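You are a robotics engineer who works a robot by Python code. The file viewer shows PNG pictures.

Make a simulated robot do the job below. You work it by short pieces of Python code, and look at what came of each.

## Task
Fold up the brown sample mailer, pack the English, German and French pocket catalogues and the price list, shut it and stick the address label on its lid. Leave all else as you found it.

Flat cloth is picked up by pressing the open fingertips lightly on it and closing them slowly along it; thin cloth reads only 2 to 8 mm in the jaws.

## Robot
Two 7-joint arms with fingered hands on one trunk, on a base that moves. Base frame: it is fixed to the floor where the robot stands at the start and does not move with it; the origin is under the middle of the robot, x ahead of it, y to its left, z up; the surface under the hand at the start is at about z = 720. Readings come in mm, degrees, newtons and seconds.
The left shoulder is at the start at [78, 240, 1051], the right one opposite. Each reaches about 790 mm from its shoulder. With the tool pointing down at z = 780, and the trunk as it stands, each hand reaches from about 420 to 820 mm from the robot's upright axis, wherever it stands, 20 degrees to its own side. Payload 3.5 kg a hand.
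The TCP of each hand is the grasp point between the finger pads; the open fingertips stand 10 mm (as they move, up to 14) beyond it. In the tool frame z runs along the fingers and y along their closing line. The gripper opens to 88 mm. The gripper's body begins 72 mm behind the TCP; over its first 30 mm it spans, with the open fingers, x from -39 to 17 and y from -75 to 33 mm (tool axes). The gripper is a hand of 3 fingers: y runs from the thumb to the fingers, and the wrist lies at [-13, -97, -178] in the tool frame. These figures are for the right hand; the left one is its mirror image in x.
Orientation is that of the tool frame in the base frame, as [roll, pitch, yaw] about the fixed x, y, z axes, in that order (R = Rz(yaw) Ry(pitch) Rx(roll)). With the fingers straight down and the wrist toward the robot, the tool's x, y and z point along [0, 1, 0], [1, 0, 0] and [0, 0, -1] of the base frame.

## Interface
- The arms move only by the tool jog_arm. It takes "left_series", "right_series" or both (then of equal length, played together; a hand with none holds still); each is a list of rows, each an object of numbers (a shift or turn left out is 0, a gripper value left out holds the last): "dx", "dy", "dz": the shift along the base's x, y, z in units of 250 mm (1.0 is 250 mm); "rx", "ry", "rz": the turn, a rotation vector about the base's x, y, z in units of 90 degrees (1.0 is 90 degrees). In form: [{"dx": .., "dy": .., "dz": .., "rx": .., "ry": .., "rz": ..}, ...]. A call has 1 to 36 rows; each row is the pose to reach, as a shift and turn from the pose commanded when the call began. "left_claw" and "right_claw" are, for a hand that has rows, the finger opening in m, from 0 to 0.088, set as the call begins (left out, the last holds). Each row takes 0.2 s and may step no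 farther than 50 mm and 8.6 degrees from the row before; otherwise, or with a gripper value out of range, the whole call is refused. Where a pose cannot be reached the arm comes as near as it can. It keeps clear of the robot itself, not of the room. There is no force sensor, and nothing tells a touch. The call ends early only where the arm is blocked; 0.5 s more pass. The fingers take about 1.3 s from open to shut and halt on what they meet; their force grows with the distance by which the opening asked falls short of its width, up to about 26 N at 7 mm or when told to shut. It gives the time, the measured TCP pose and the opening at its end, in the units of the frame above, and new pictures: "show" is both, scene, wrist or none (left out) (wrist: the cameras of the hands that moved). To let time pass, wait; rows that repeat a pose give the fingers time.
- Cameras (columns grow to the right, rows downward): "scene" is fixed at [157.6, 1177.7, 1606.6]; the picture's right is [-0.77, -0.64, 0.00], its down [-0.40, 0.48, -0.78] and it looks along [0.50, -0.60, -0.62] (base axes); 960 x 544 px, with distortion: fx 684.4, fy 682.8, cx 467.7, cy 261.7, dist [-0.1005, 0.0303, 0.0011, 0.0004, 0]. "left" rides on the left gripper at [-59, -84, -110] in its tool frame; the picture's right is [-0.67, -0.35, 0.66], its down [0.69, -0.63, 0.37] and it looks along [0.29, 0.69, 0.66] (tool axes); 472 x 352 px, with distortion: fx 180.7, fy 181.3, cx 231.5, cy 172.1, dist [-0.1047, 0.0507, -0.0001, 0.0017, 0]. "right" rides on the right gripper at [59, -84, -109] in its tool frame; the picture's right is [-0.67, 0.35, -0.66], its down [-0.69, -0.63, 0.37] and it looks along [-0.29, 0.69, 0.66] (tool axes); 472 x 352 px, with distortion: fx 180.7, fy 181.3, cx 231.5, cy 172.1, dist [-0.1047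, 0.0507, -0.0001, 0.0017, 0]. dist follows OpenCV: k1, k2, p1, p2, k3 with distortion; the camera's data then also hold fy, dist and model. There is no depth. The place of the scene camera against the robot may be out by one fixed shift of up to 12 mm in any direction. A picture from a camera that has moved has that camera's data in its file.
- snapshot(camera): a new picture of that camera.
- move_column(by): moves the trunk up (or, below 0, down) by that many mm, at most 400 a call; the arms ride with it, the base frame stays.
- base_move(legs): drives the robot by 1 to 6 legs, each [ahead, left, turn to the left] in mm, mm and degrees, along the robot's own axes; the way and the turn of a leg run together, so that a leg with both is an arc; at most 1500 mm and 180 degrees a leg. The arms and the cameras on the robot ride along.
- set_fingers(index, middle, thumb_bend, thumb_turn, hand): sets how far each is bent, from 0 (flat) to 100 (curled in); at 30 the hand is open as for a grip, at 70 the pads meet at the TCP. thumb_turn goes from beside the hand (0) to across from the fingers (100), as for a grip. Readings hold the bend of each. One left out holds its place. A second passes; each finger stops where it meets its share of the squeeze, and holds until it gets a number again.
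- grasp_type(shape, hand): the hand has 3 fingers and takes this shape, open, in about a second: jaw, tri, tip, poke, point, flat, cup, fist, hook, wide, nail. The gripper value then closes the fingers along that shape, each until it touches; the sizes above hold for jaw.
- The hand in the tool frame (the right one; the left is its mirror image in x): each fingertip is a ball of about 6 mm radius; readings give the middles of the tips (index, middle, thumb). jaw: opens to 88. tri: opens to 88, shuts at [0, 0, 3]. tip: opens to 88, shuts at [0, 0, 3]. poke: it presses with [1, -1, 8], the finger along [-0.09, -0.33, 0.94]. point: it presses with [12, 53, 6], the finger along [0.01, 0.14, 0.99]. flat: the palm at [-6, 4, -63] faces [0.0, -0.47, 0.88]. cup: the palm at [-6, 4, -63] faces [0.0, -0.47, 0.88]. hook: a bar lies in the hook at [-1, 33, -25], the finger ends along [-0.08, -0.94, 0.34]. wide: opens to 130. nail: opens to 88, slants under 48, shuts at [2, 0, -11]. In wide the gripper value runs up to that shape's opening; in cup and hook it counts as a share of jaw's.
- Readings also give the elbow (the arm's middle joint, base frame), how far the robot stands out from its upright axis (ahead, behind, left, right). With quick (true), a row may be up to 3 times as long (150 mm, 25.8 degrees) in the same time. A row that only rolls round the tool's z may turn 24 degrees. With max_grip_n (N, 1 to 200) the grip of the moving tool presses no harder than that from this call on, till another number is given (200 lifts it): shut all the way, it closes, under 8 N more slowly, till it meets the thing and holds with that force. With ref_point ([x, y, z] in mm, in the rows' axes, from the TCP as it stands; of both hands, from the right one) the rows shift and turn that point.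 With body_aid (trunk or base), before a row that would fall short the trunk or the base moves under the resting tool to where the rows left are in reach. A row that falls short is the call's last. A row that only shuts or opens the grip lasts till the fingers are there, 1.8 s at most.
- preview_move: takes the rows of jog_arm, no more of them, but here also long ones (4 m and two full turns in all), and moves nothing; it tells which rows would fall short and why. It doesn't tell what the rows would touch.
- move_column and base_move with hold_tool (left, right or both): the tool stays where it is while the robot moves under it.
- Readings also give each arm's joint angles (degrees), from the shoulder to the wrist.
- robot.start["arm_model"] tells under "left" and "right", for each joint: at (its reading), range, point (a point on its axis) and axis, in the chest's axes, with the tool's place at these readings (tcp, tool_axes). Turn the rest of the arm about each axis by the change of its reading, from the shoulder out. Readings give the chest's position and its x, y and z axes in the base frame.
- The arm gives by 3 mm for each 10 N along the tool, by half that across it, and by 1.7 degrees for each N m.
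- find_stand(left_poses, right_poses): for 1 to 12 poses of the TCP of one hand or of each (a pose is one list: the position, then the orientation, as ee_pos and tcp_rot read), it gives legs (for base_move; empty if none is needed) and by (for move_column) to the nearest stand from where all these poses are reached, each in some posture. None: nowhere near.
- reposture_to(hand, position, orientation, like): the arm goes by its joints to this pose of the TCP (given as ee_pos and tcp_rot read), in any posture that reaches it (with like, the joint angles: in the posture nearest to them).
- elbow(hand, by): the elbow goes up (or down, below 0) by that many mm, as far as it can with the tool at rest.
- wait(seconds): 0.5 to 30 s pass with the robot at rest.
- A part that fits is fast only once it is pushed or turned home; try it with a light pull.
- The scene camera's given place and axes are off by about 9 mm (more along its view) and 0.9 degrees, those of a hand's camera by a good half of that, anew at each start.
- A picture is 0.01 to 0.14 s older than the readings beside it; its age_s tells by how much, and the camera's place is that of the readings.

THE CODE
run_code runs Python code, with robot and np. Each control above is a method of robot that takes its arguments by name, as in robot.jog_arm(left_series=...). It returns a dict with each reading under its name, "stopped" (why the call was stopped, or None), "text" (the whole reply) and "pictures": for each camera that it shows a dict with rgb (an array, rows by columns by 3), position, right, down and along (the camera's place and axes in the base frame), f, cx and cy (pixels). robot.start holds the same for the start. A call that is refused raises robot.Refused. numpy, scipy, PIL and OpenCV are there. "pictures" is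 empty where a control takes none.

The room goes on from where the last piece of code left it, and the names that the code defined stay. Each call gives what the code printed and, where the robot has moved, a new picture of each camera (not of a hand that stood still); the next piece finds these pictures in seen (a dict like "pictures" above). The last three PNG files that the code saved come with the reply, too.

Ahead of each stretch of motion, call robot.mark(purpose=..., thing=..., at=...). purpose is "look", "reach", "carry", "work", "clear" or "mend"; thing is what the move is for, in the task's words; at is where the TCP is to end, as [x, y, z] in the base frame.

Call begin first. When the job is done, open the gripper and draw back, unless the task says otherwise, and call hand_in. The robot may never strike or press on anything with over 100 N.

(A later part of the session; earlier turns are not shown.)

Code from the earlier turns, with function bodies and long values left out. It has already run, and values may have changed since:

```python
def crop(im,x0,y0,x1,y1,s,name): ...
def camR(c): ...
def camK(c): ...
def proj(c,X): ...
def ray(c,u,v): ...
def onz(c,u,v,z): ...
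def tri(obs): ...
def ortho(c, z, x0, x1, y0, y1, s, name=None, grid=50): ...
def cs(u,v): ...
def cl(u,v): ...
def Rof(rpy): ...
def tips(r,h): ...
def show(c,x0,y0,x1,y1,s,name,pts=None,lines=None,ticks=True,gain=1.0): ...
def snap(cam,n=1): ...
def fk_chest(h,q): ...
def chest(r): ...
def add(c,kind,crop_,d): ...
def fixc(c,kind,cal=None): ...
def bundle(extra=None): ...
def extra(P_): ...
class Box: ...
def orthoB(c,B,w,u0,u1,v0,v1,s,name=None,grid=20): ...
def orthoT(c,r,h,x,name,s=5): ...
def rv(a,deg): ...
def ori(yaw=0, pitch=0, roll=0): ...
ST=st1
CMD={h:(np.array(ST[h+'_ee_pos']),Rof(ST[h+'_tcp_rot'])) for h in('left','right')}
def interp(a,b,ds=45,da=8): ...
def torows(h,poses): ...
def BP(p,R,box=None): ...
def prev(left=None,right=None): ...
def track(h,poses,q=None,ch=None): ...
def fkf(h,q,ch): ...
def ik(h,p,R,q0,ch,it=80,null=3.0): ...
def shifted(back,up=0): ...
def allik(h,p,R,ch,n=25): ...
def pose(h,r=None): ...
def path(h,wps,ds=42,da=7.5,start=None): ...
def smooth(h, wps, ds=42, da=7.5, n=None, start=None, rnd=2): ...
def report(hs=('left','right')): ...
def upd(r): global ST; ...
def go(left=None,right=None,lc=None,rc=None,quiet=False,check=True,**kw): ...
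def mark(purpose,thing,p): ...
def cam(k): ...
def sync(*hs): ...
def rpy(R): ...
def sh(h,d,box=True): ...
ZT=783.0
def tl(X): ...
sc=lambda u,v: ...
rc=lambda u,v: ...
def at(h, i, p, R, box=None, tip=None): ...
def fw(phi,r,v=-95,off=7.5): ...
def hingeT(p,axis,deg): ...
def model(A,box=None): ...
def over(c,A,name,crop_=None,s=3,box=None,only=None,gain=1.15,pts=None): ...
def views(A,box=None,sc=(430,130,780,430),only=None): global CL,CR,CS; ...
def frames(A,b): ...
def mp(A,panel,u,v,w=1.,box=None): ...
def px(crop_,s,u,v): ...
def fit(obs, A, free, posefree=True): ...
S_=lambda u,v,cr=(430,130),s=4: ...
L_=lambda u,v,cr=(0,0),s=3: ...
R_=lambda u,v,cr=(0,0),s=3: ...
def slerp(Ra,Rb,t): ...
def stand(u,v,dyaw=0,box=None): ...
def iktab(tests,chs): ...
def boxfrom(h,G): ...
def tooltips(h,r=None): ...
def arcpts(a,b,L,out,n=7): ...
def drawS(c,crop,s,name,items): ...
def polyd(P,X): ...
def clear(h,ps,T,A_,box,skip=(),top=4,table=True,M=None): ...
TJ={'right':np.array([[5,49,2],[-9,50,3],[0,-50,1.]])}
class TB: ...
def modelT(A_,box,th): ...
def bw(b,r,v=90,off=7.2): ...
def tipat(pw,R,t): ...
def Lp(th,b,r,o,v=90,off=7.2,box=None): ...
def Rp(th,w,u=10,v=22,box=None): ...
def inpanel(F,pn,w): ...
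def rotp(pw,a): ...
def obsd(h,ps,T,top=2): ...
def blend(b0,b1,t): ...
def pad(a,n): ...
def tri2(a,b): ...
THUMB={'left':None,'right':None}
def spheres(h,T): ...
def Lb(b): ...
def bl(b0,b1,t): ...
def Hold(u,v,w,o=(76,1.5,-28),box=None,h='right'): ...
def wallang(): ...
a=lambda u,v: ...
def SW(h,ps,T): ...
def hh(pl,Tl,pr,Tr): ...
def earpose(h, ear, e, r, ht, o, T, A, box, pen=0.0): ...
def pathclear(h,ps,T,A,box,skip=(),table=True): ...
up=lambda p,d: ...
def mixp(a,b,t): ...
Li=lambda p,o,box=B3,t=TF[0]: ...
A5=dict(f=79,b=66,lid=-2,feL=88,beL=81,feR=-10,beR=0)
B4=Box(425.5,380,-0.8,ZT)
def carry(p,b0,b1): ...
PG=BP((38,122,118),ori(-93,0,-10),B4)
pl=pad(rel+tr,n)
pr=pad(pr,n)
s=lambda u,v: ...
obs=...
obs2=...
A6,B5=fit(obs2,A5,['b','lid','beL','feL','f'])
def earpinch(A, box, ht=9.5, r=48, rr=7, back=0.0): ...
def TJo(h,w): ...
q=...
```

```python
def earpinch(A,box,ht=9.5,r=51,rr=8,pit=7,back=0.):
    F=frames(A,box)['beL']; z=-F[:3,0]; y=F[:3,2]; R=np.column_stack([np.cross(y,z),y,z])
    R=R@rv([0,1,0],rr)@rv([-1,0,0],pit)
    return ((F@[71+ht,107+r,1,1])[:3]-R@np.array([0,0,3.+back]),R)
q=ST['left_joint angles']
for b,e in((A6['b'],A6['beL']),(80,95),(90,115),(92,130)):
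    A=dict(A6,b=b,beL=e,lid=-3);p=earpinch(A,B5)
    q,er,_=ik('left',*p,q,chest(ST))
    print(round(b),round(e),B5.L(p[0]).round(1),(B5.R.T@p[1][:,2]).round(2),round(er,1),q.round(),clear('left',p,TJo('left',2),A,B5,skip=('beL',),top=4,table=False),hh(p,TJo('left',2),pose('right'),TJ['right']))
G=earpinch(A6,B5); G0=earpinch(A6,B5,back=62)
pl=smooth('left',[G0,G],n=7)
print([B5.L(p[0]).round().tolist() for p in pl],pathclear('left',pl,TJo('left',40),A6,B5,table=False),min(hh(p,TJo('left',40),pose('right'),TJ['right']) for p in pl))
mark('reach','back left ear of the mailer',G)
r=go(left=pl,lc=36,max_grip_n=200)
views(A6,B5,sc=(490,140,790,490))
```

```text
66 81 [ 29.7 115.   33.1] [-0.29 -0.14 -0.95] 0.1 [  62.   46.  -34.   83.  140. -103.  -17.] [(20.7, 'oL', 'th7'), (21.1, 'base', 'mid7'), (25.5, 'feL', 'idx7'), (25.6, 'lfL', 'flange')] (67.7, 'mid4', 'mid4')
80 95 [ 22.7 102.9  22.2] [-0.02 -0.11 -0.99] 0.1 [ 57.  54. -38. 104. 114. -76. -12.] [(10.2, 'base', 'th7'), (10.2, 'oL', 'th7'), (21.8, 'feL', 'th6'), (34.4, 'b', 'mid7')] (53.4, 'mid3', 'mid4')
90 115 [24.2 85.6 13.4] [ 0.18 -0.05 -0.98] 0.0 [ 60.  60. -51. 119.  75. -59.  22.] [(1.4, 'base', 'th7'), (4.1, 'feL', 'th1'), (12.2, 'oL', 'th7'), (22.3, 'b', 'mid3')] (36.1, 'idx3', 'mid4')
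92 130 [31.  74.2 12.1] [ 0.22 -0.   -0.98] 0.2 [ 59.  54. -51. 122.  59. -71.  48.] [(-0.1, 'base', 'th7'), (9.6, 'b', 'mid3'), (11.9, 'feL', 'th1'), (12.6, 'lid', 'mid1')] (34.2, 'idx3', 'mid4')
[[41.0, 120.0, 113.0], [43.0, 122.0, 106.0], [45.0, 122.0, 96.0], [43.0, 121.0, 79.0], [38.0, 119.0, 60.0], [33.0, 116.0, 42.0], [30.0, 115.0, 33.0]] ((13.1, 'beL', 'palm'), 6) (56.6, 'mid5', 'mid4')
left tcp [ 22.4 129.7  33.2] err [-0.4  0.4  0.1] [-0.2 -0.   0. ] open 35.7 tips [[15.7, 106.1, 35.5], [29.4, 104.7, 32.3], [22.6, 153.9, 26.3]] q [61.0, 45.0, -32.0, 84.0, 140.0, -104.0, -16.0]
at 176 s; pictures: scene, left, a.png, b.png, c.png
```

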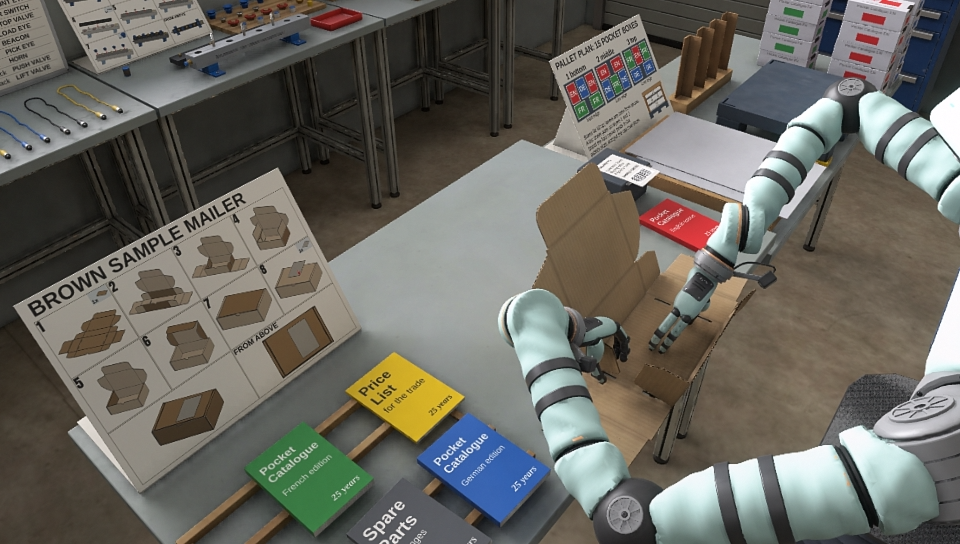

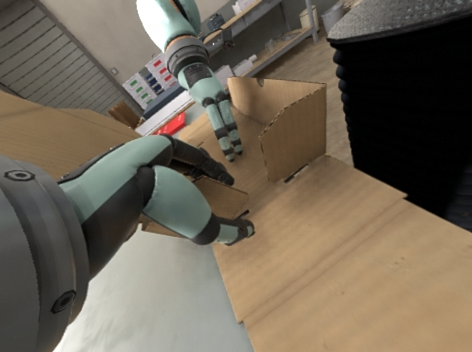

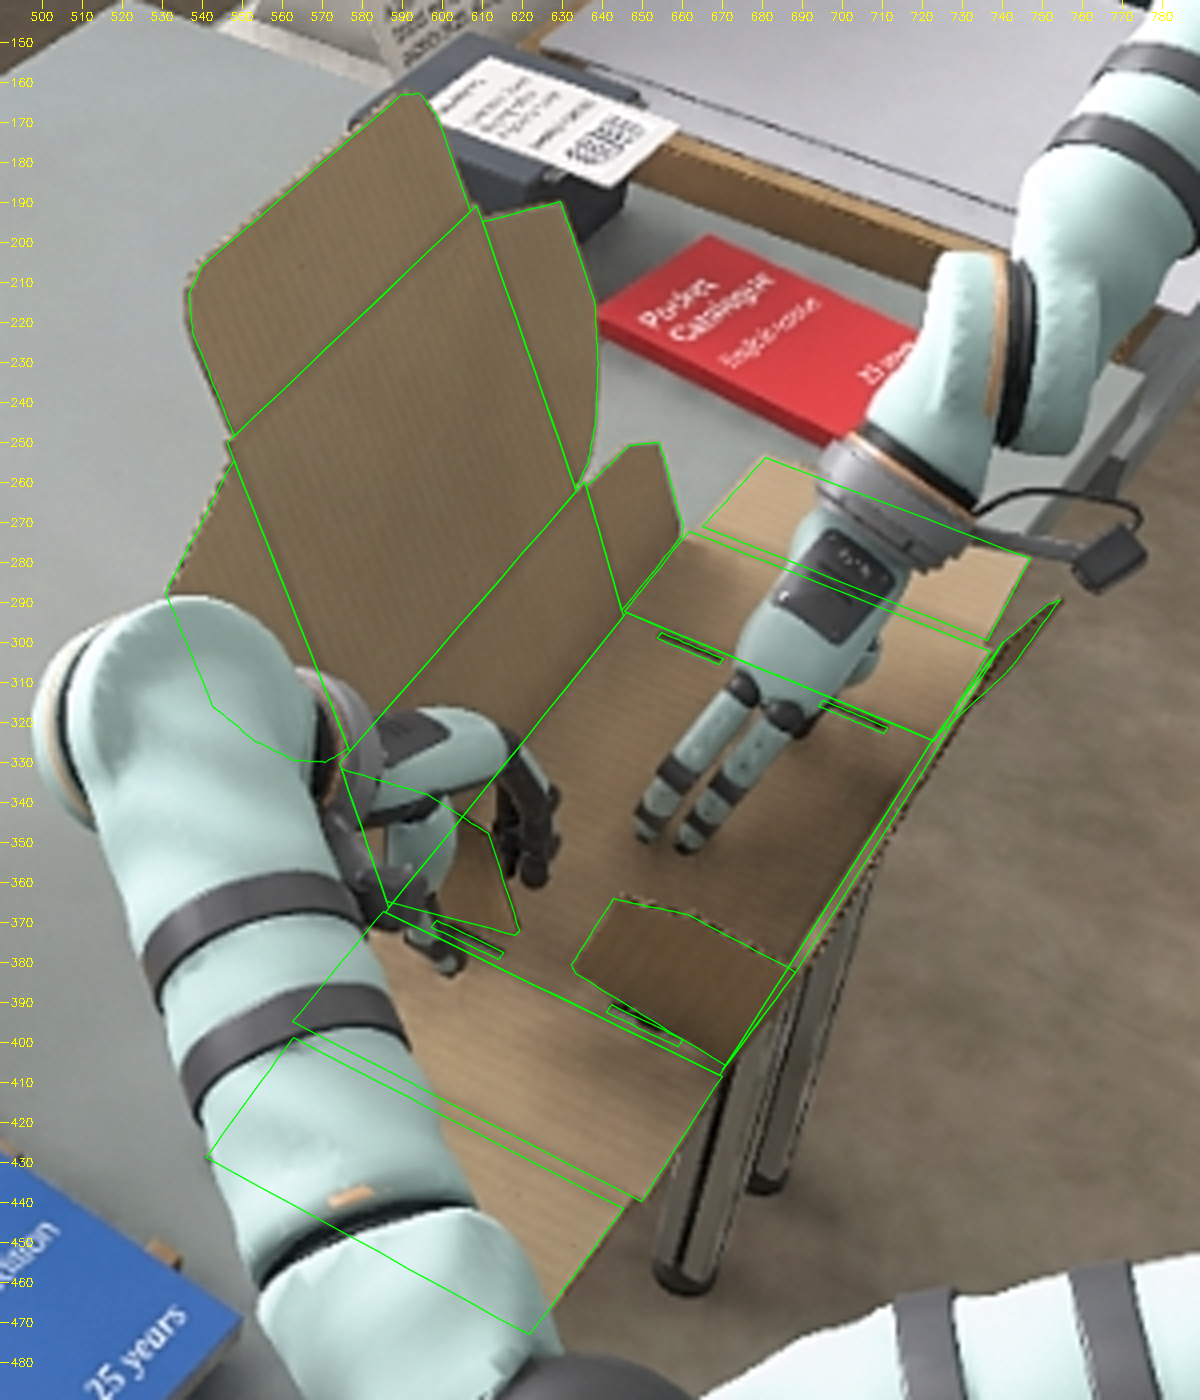

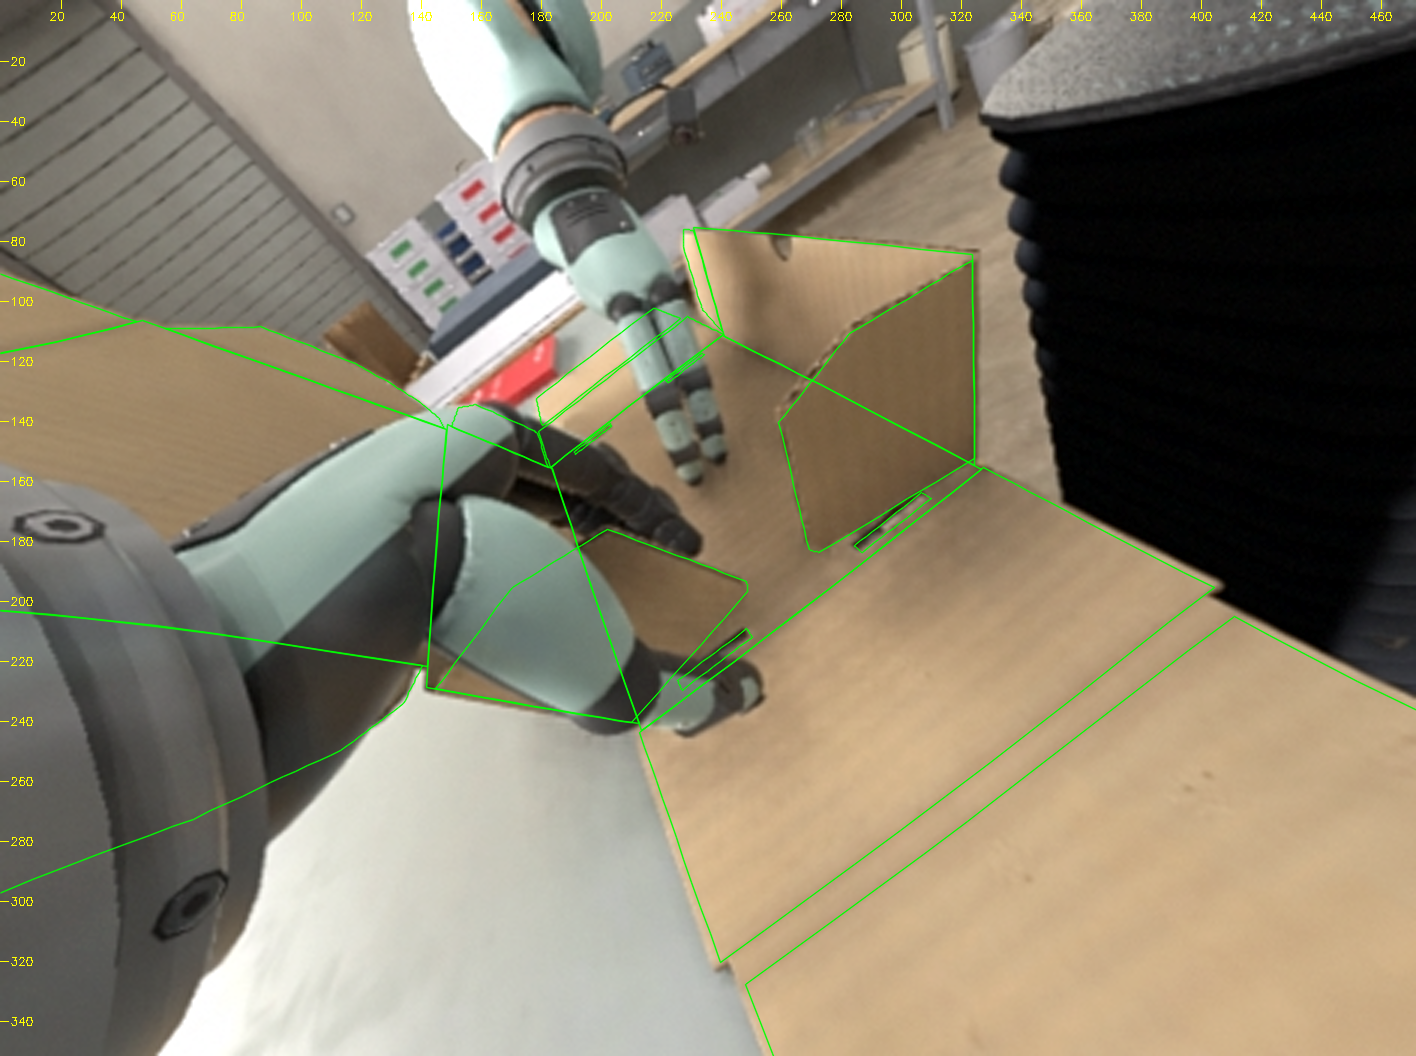

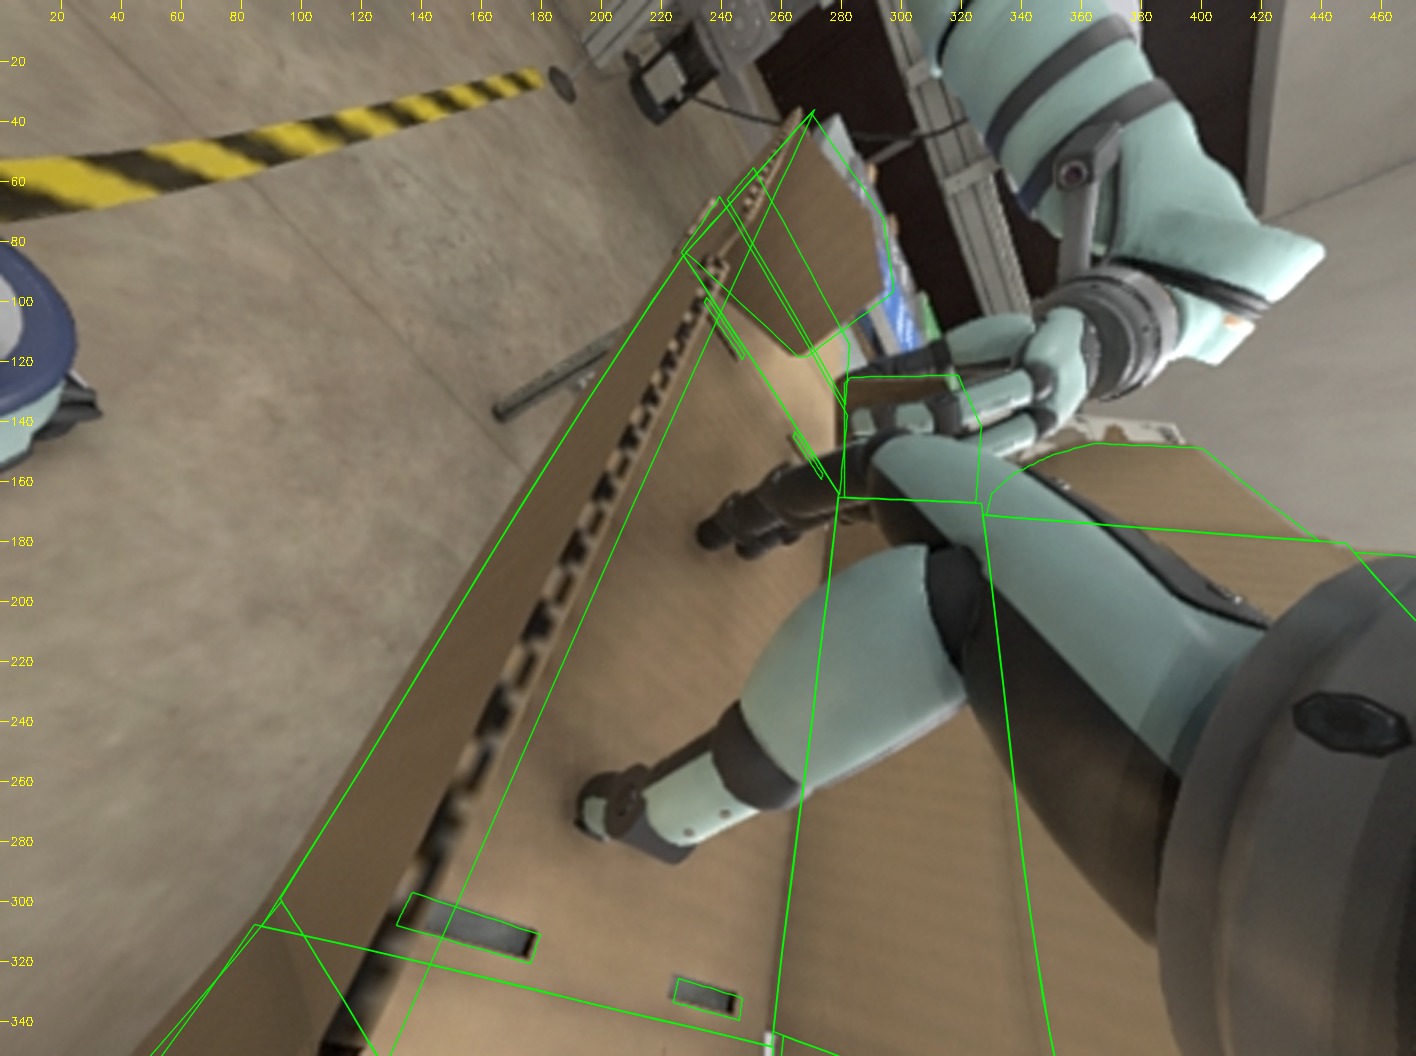

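```python
mark('work','back wall of the mailer',G)
r=go(left=[CMD['left']],lc=0,max_grip_n=200)
be=[(68,84),(72,90),(76,97),(80,104),(84,111),(87,118),(90,124.5),(92,130)]
pl=[earpinch(dict(A6,b=b,beL=e),B5) for b,e in be]
print([clear('left',p,TJo('left',2),dict(A6,b=b,beL=e),B5,skip=('beL','base','oL'),top=1,table=False) for p,(b,e) in zip(pl,be)])
EH=pl[-1]
pl+=[up(EH,-2)]
mark('work','back wall of the mailer',pl[-1])
r=go(left=pl)
report(['right'])
A7=dict(A6,b=91,beL=130)
views(A7,B5,sc=(490,140,790,490))
```

```text
left tcp [ 22.6 129.5  33.5] err [-0.2  0.2  0.4] [-0.1 -0.   0. ] open 0.0 tips [[16.3, 124.5, 33.7], [31.2, 122.3, 27.8], [21.9, 134.7, 30.4]] q [61.0, 45.0, -32.0, 84.0, 140.0, -104.0, -16.0]
[[(24.4, 'feL', 'idx7')], [(23.8, 'feL', 'idx7')], [(23.8, 'feL', 'th7')], [(21.8, 'feL', 'th2')], [(14.2, 'feL', 'th1')], [(9.7, 'feL', 'th1')], [(9.0, 'feL', 'th1')], [(9.6, 'b', 'mid3')]]
left tcp [25.4 87.3 12. ] err [-1.  -1.4  1.9] [ 0.2 -0.1  0.2] open 0.0 tips [[25.0, 79.3, 7.7], [37.6, 90.3, 10.6], [22.4, 89.5, 8.5]] q [47.0, 41.0, -34.0, 122.0, 61.0, -86.0, 38.0]
right tcp [-12.3 -20.1   9.2] err [ 0.6 -1.2  5. ] [ 0.2 -0.3  0.1] open 74.8 tips [[-11.8, 22.6, 5.9], [2.4, 28.7, 10.0], [-15.9, -66.6, 6.7]] q [106.0, 55.0, -103.0, 117.0, 72.0, -28.0, 20.0]
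at 181 s; pictures: scene, left, a.png, b.png, c.png
```

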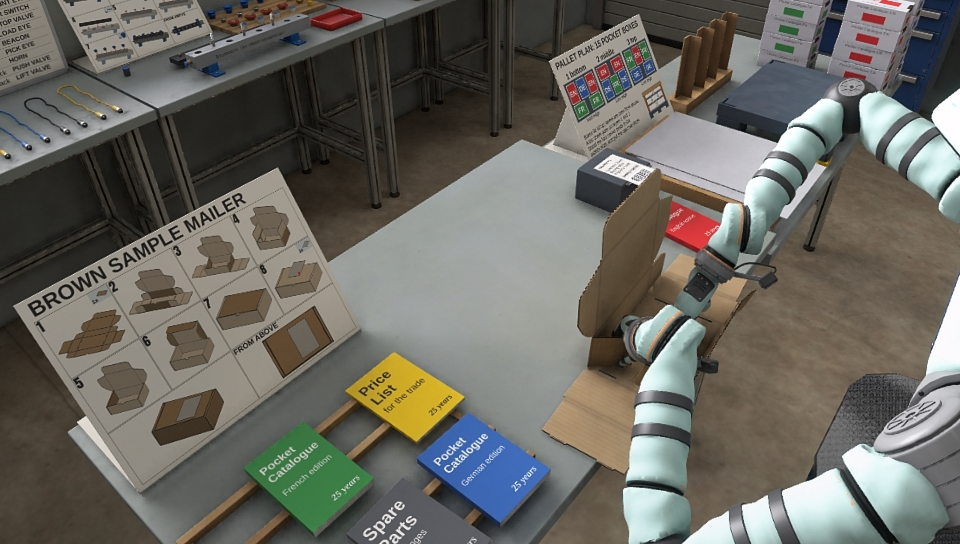

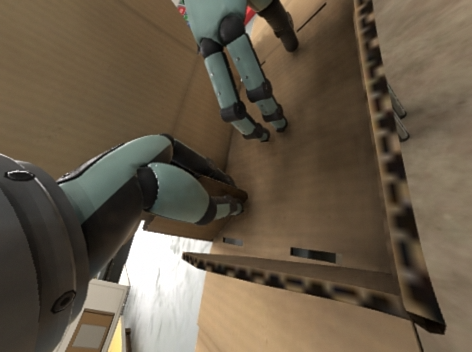

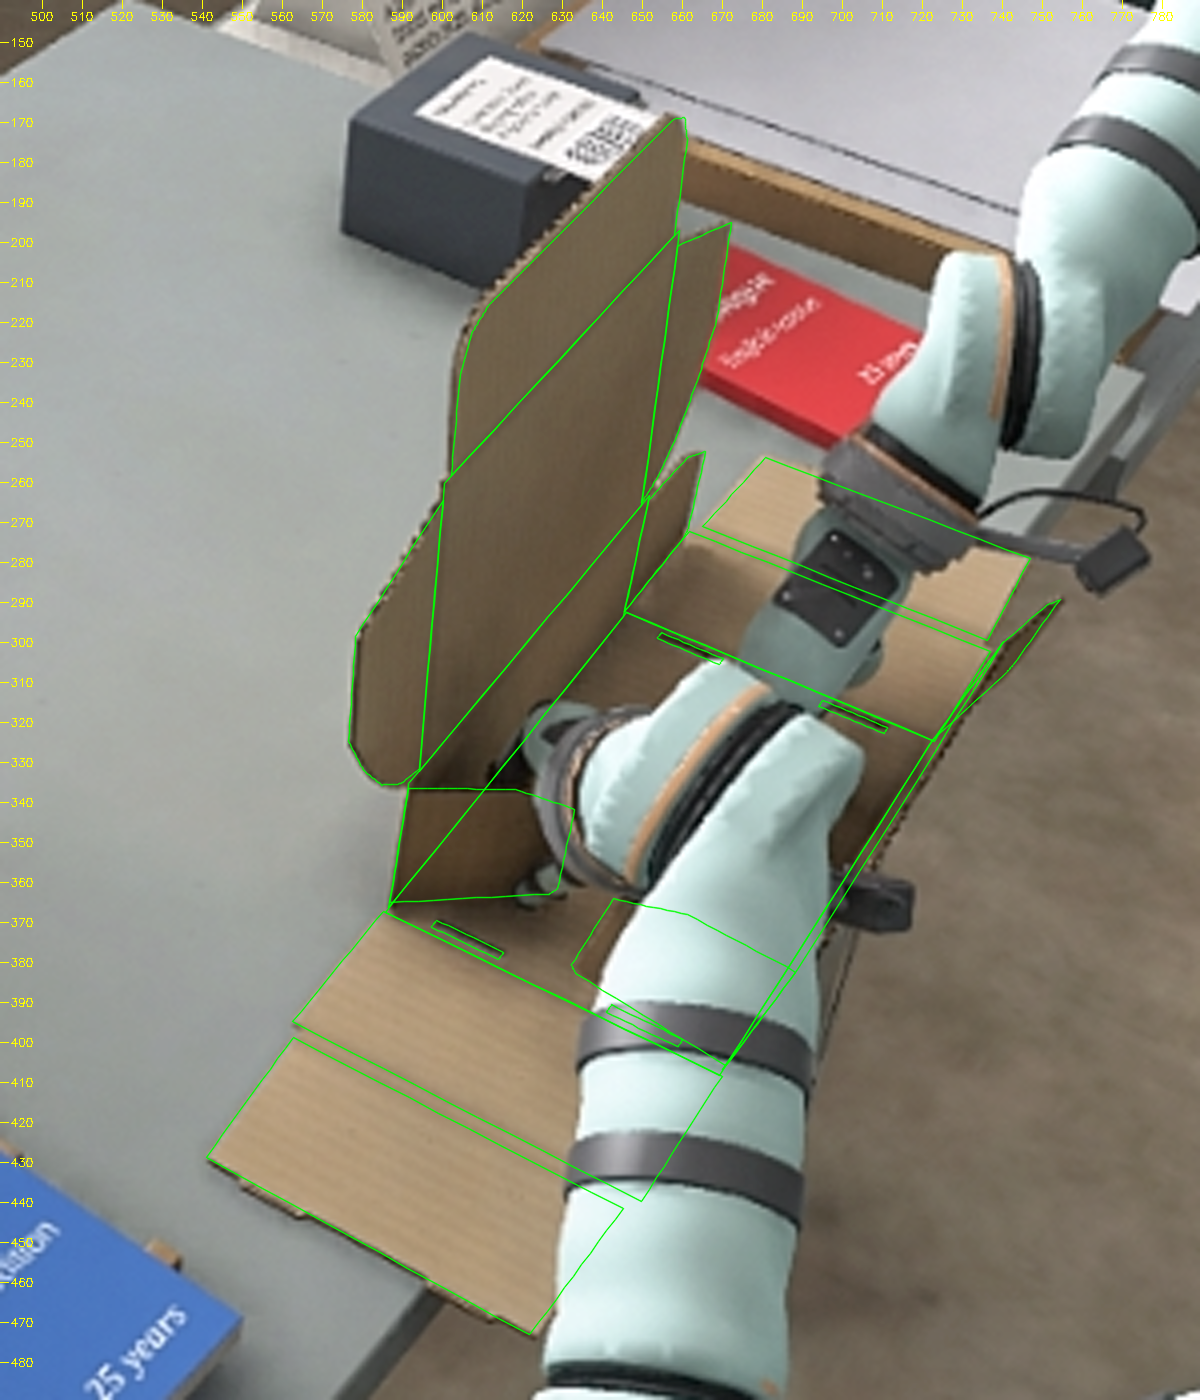

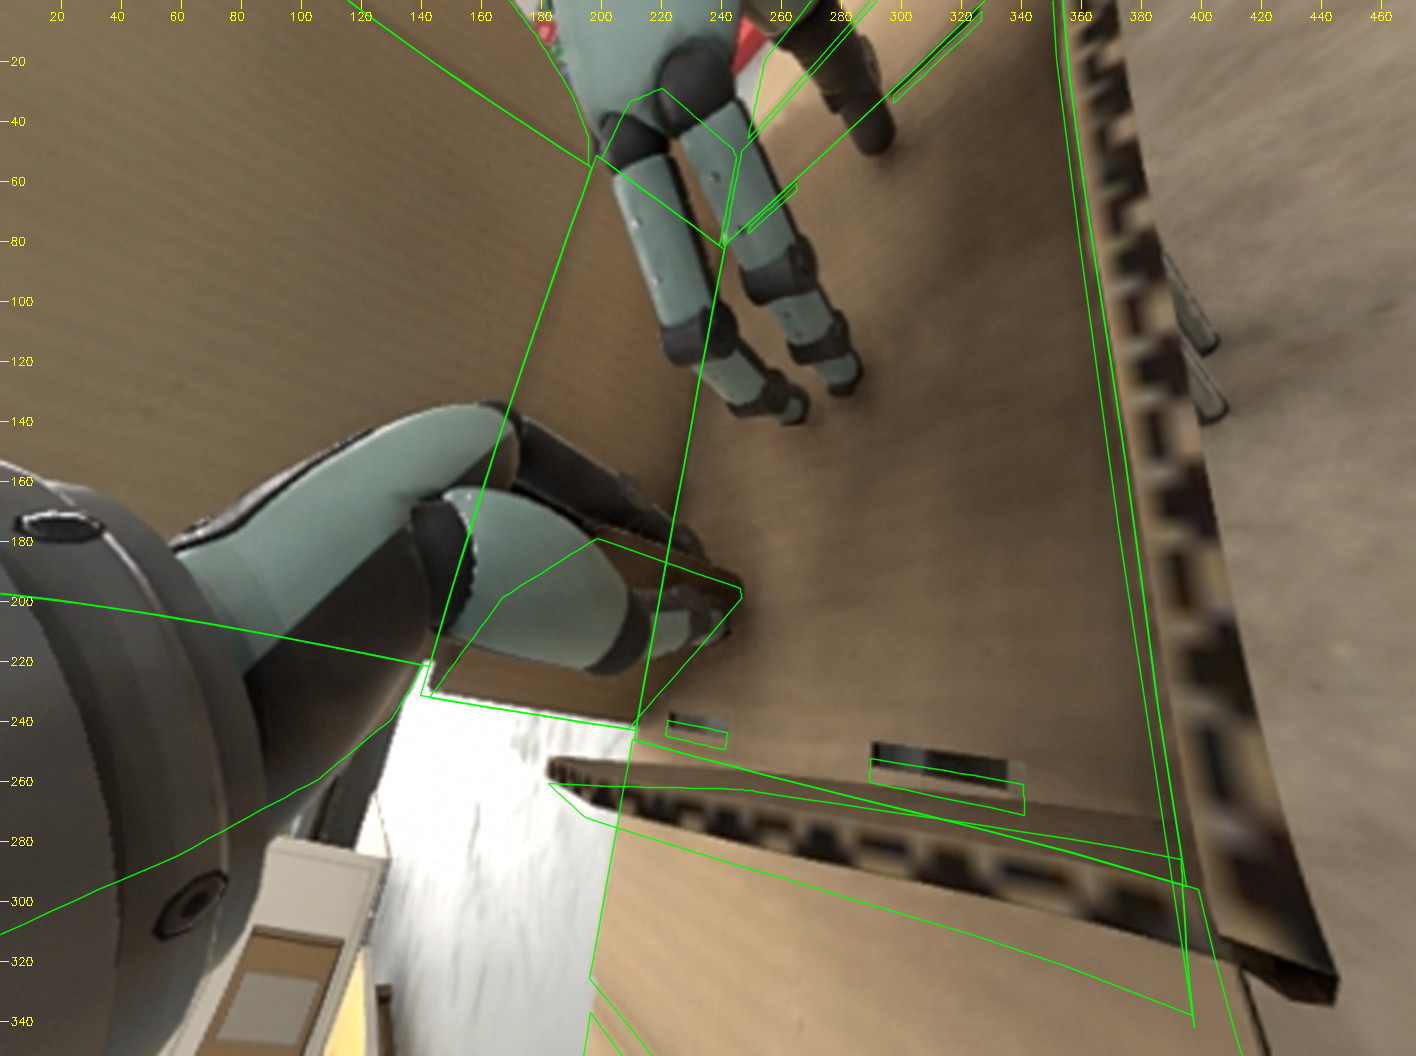

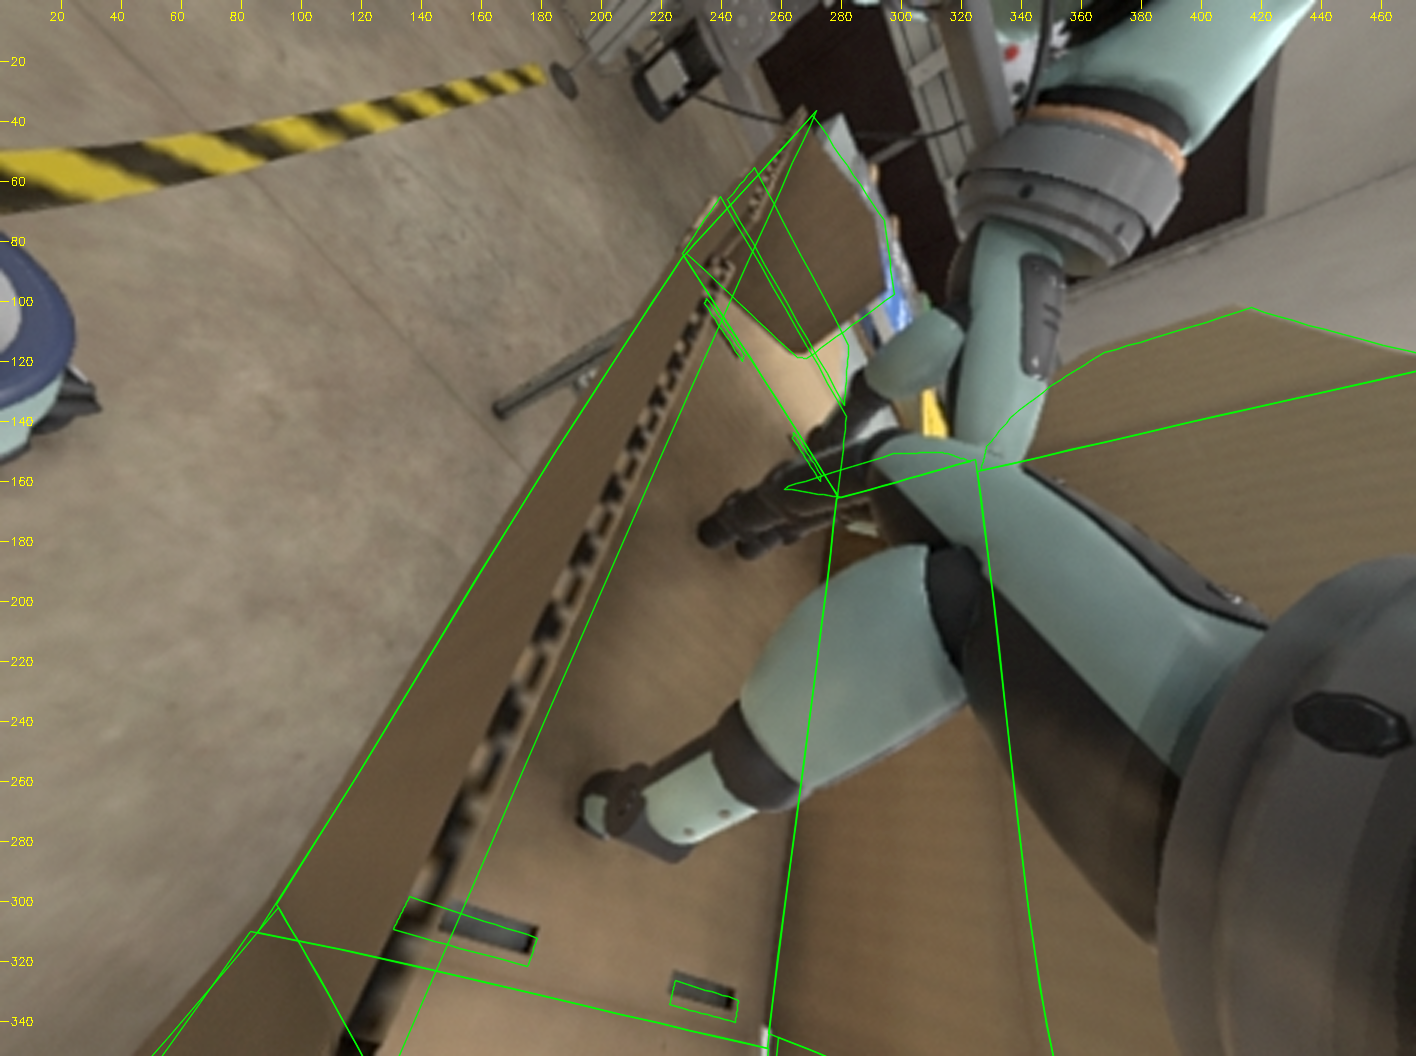

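```python
def turned(box,piv,d):
    P=box.W(piv); o=P+rv([0,0,1],d)@(box.o-P); return Box(o[0],o[1],box.yaw+d,ZT)
B6=turned(B5,(31,74,0),-4.3); print(B6.o,B6.yaw)
A7=dict(A6,b=91,beL=130,f=74.5)
Th=lambda p,o,box:tipat(box.W(p),box.R@ori(*o),TJ['right'][2])
t0=Th((-63,-86,12.5),(80,0,2),B5); t1=carry(Th((-66.8,-86,12.5),(80,0,2),B5),B5,B6)
print(clear('right',t0,TJ['right'],A7,B5,top=5,table=False),clear('right',t1,TJ['right'],A7,B6,top=5,table=False),hh(CMD['left'],TJo('left',2),t1,TJ['right']))
c=CMD['right']
pr=[up(c,11),up(mixp(c,t0,0.4),9),up(mixp(c,t0,0.8),3),t0]+[mixp(t0,t1,t) for t in (0.35,0.7,1)]
l1=carry(CMD['left'],B5,B6)
pl=[CMD['left']]*4+[mixp(CMD['left'],l1,t) for t in (0.15,0.6,1)]
pl+=[l1,up(l1,-3.5)]; pr=pad(pr,len(pl))
mark('work','mailer blank',t1)
r=go(left=pl,right=pr)
views(A7,B6,sc=(490,140,790,490))
```

```text
[427.27443524 381.97640162 783.        ] -0.947888028450496
[(2.2, 'base', 'mid7'), (3.8, 'f', 'th7'), (16.6, 'feR', 'th7'), (19.6, 'oR', 'th7'), (65.2, 'beL', 'mid4')] [(0.1, 'f', 'th7'), (2.2, 'base', 'mid7'), (15.2, 'feR', 'th7'), (19.6, 'oR', 'th7'), (68.0, 'beL', 'mid4')] (61.4, 'palm', 'mid3')
left tcp [25.5 88.7 11. ] err [-1.   0.   4.4] [ 0.1 -0.1  0.1] open 0.0 tips [[26.8, 82.5, 8.5], [37.9, 90.8, 9.6], [24.2, 91.5, 8.2]] q [46.0, 43.0, -33.0, 121.0, 64.0, -82.0, 31.0]
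right tcp [-65.  -21.9  13.7] err [-0.6 -1.1  0.2] [-0.1  0.   0.3] open 82.0 tips [[-61.4, 24.5, 10.7], [-46.3, 25.4, 10.5], [-73.1, -71.1, 12.8]] q [114.0, 54.0, -113.0, 120.0, 87.0, -21.0, 20.0]
at 184 s; pictures: scene, right, left, a.png, b.png, c.png
```

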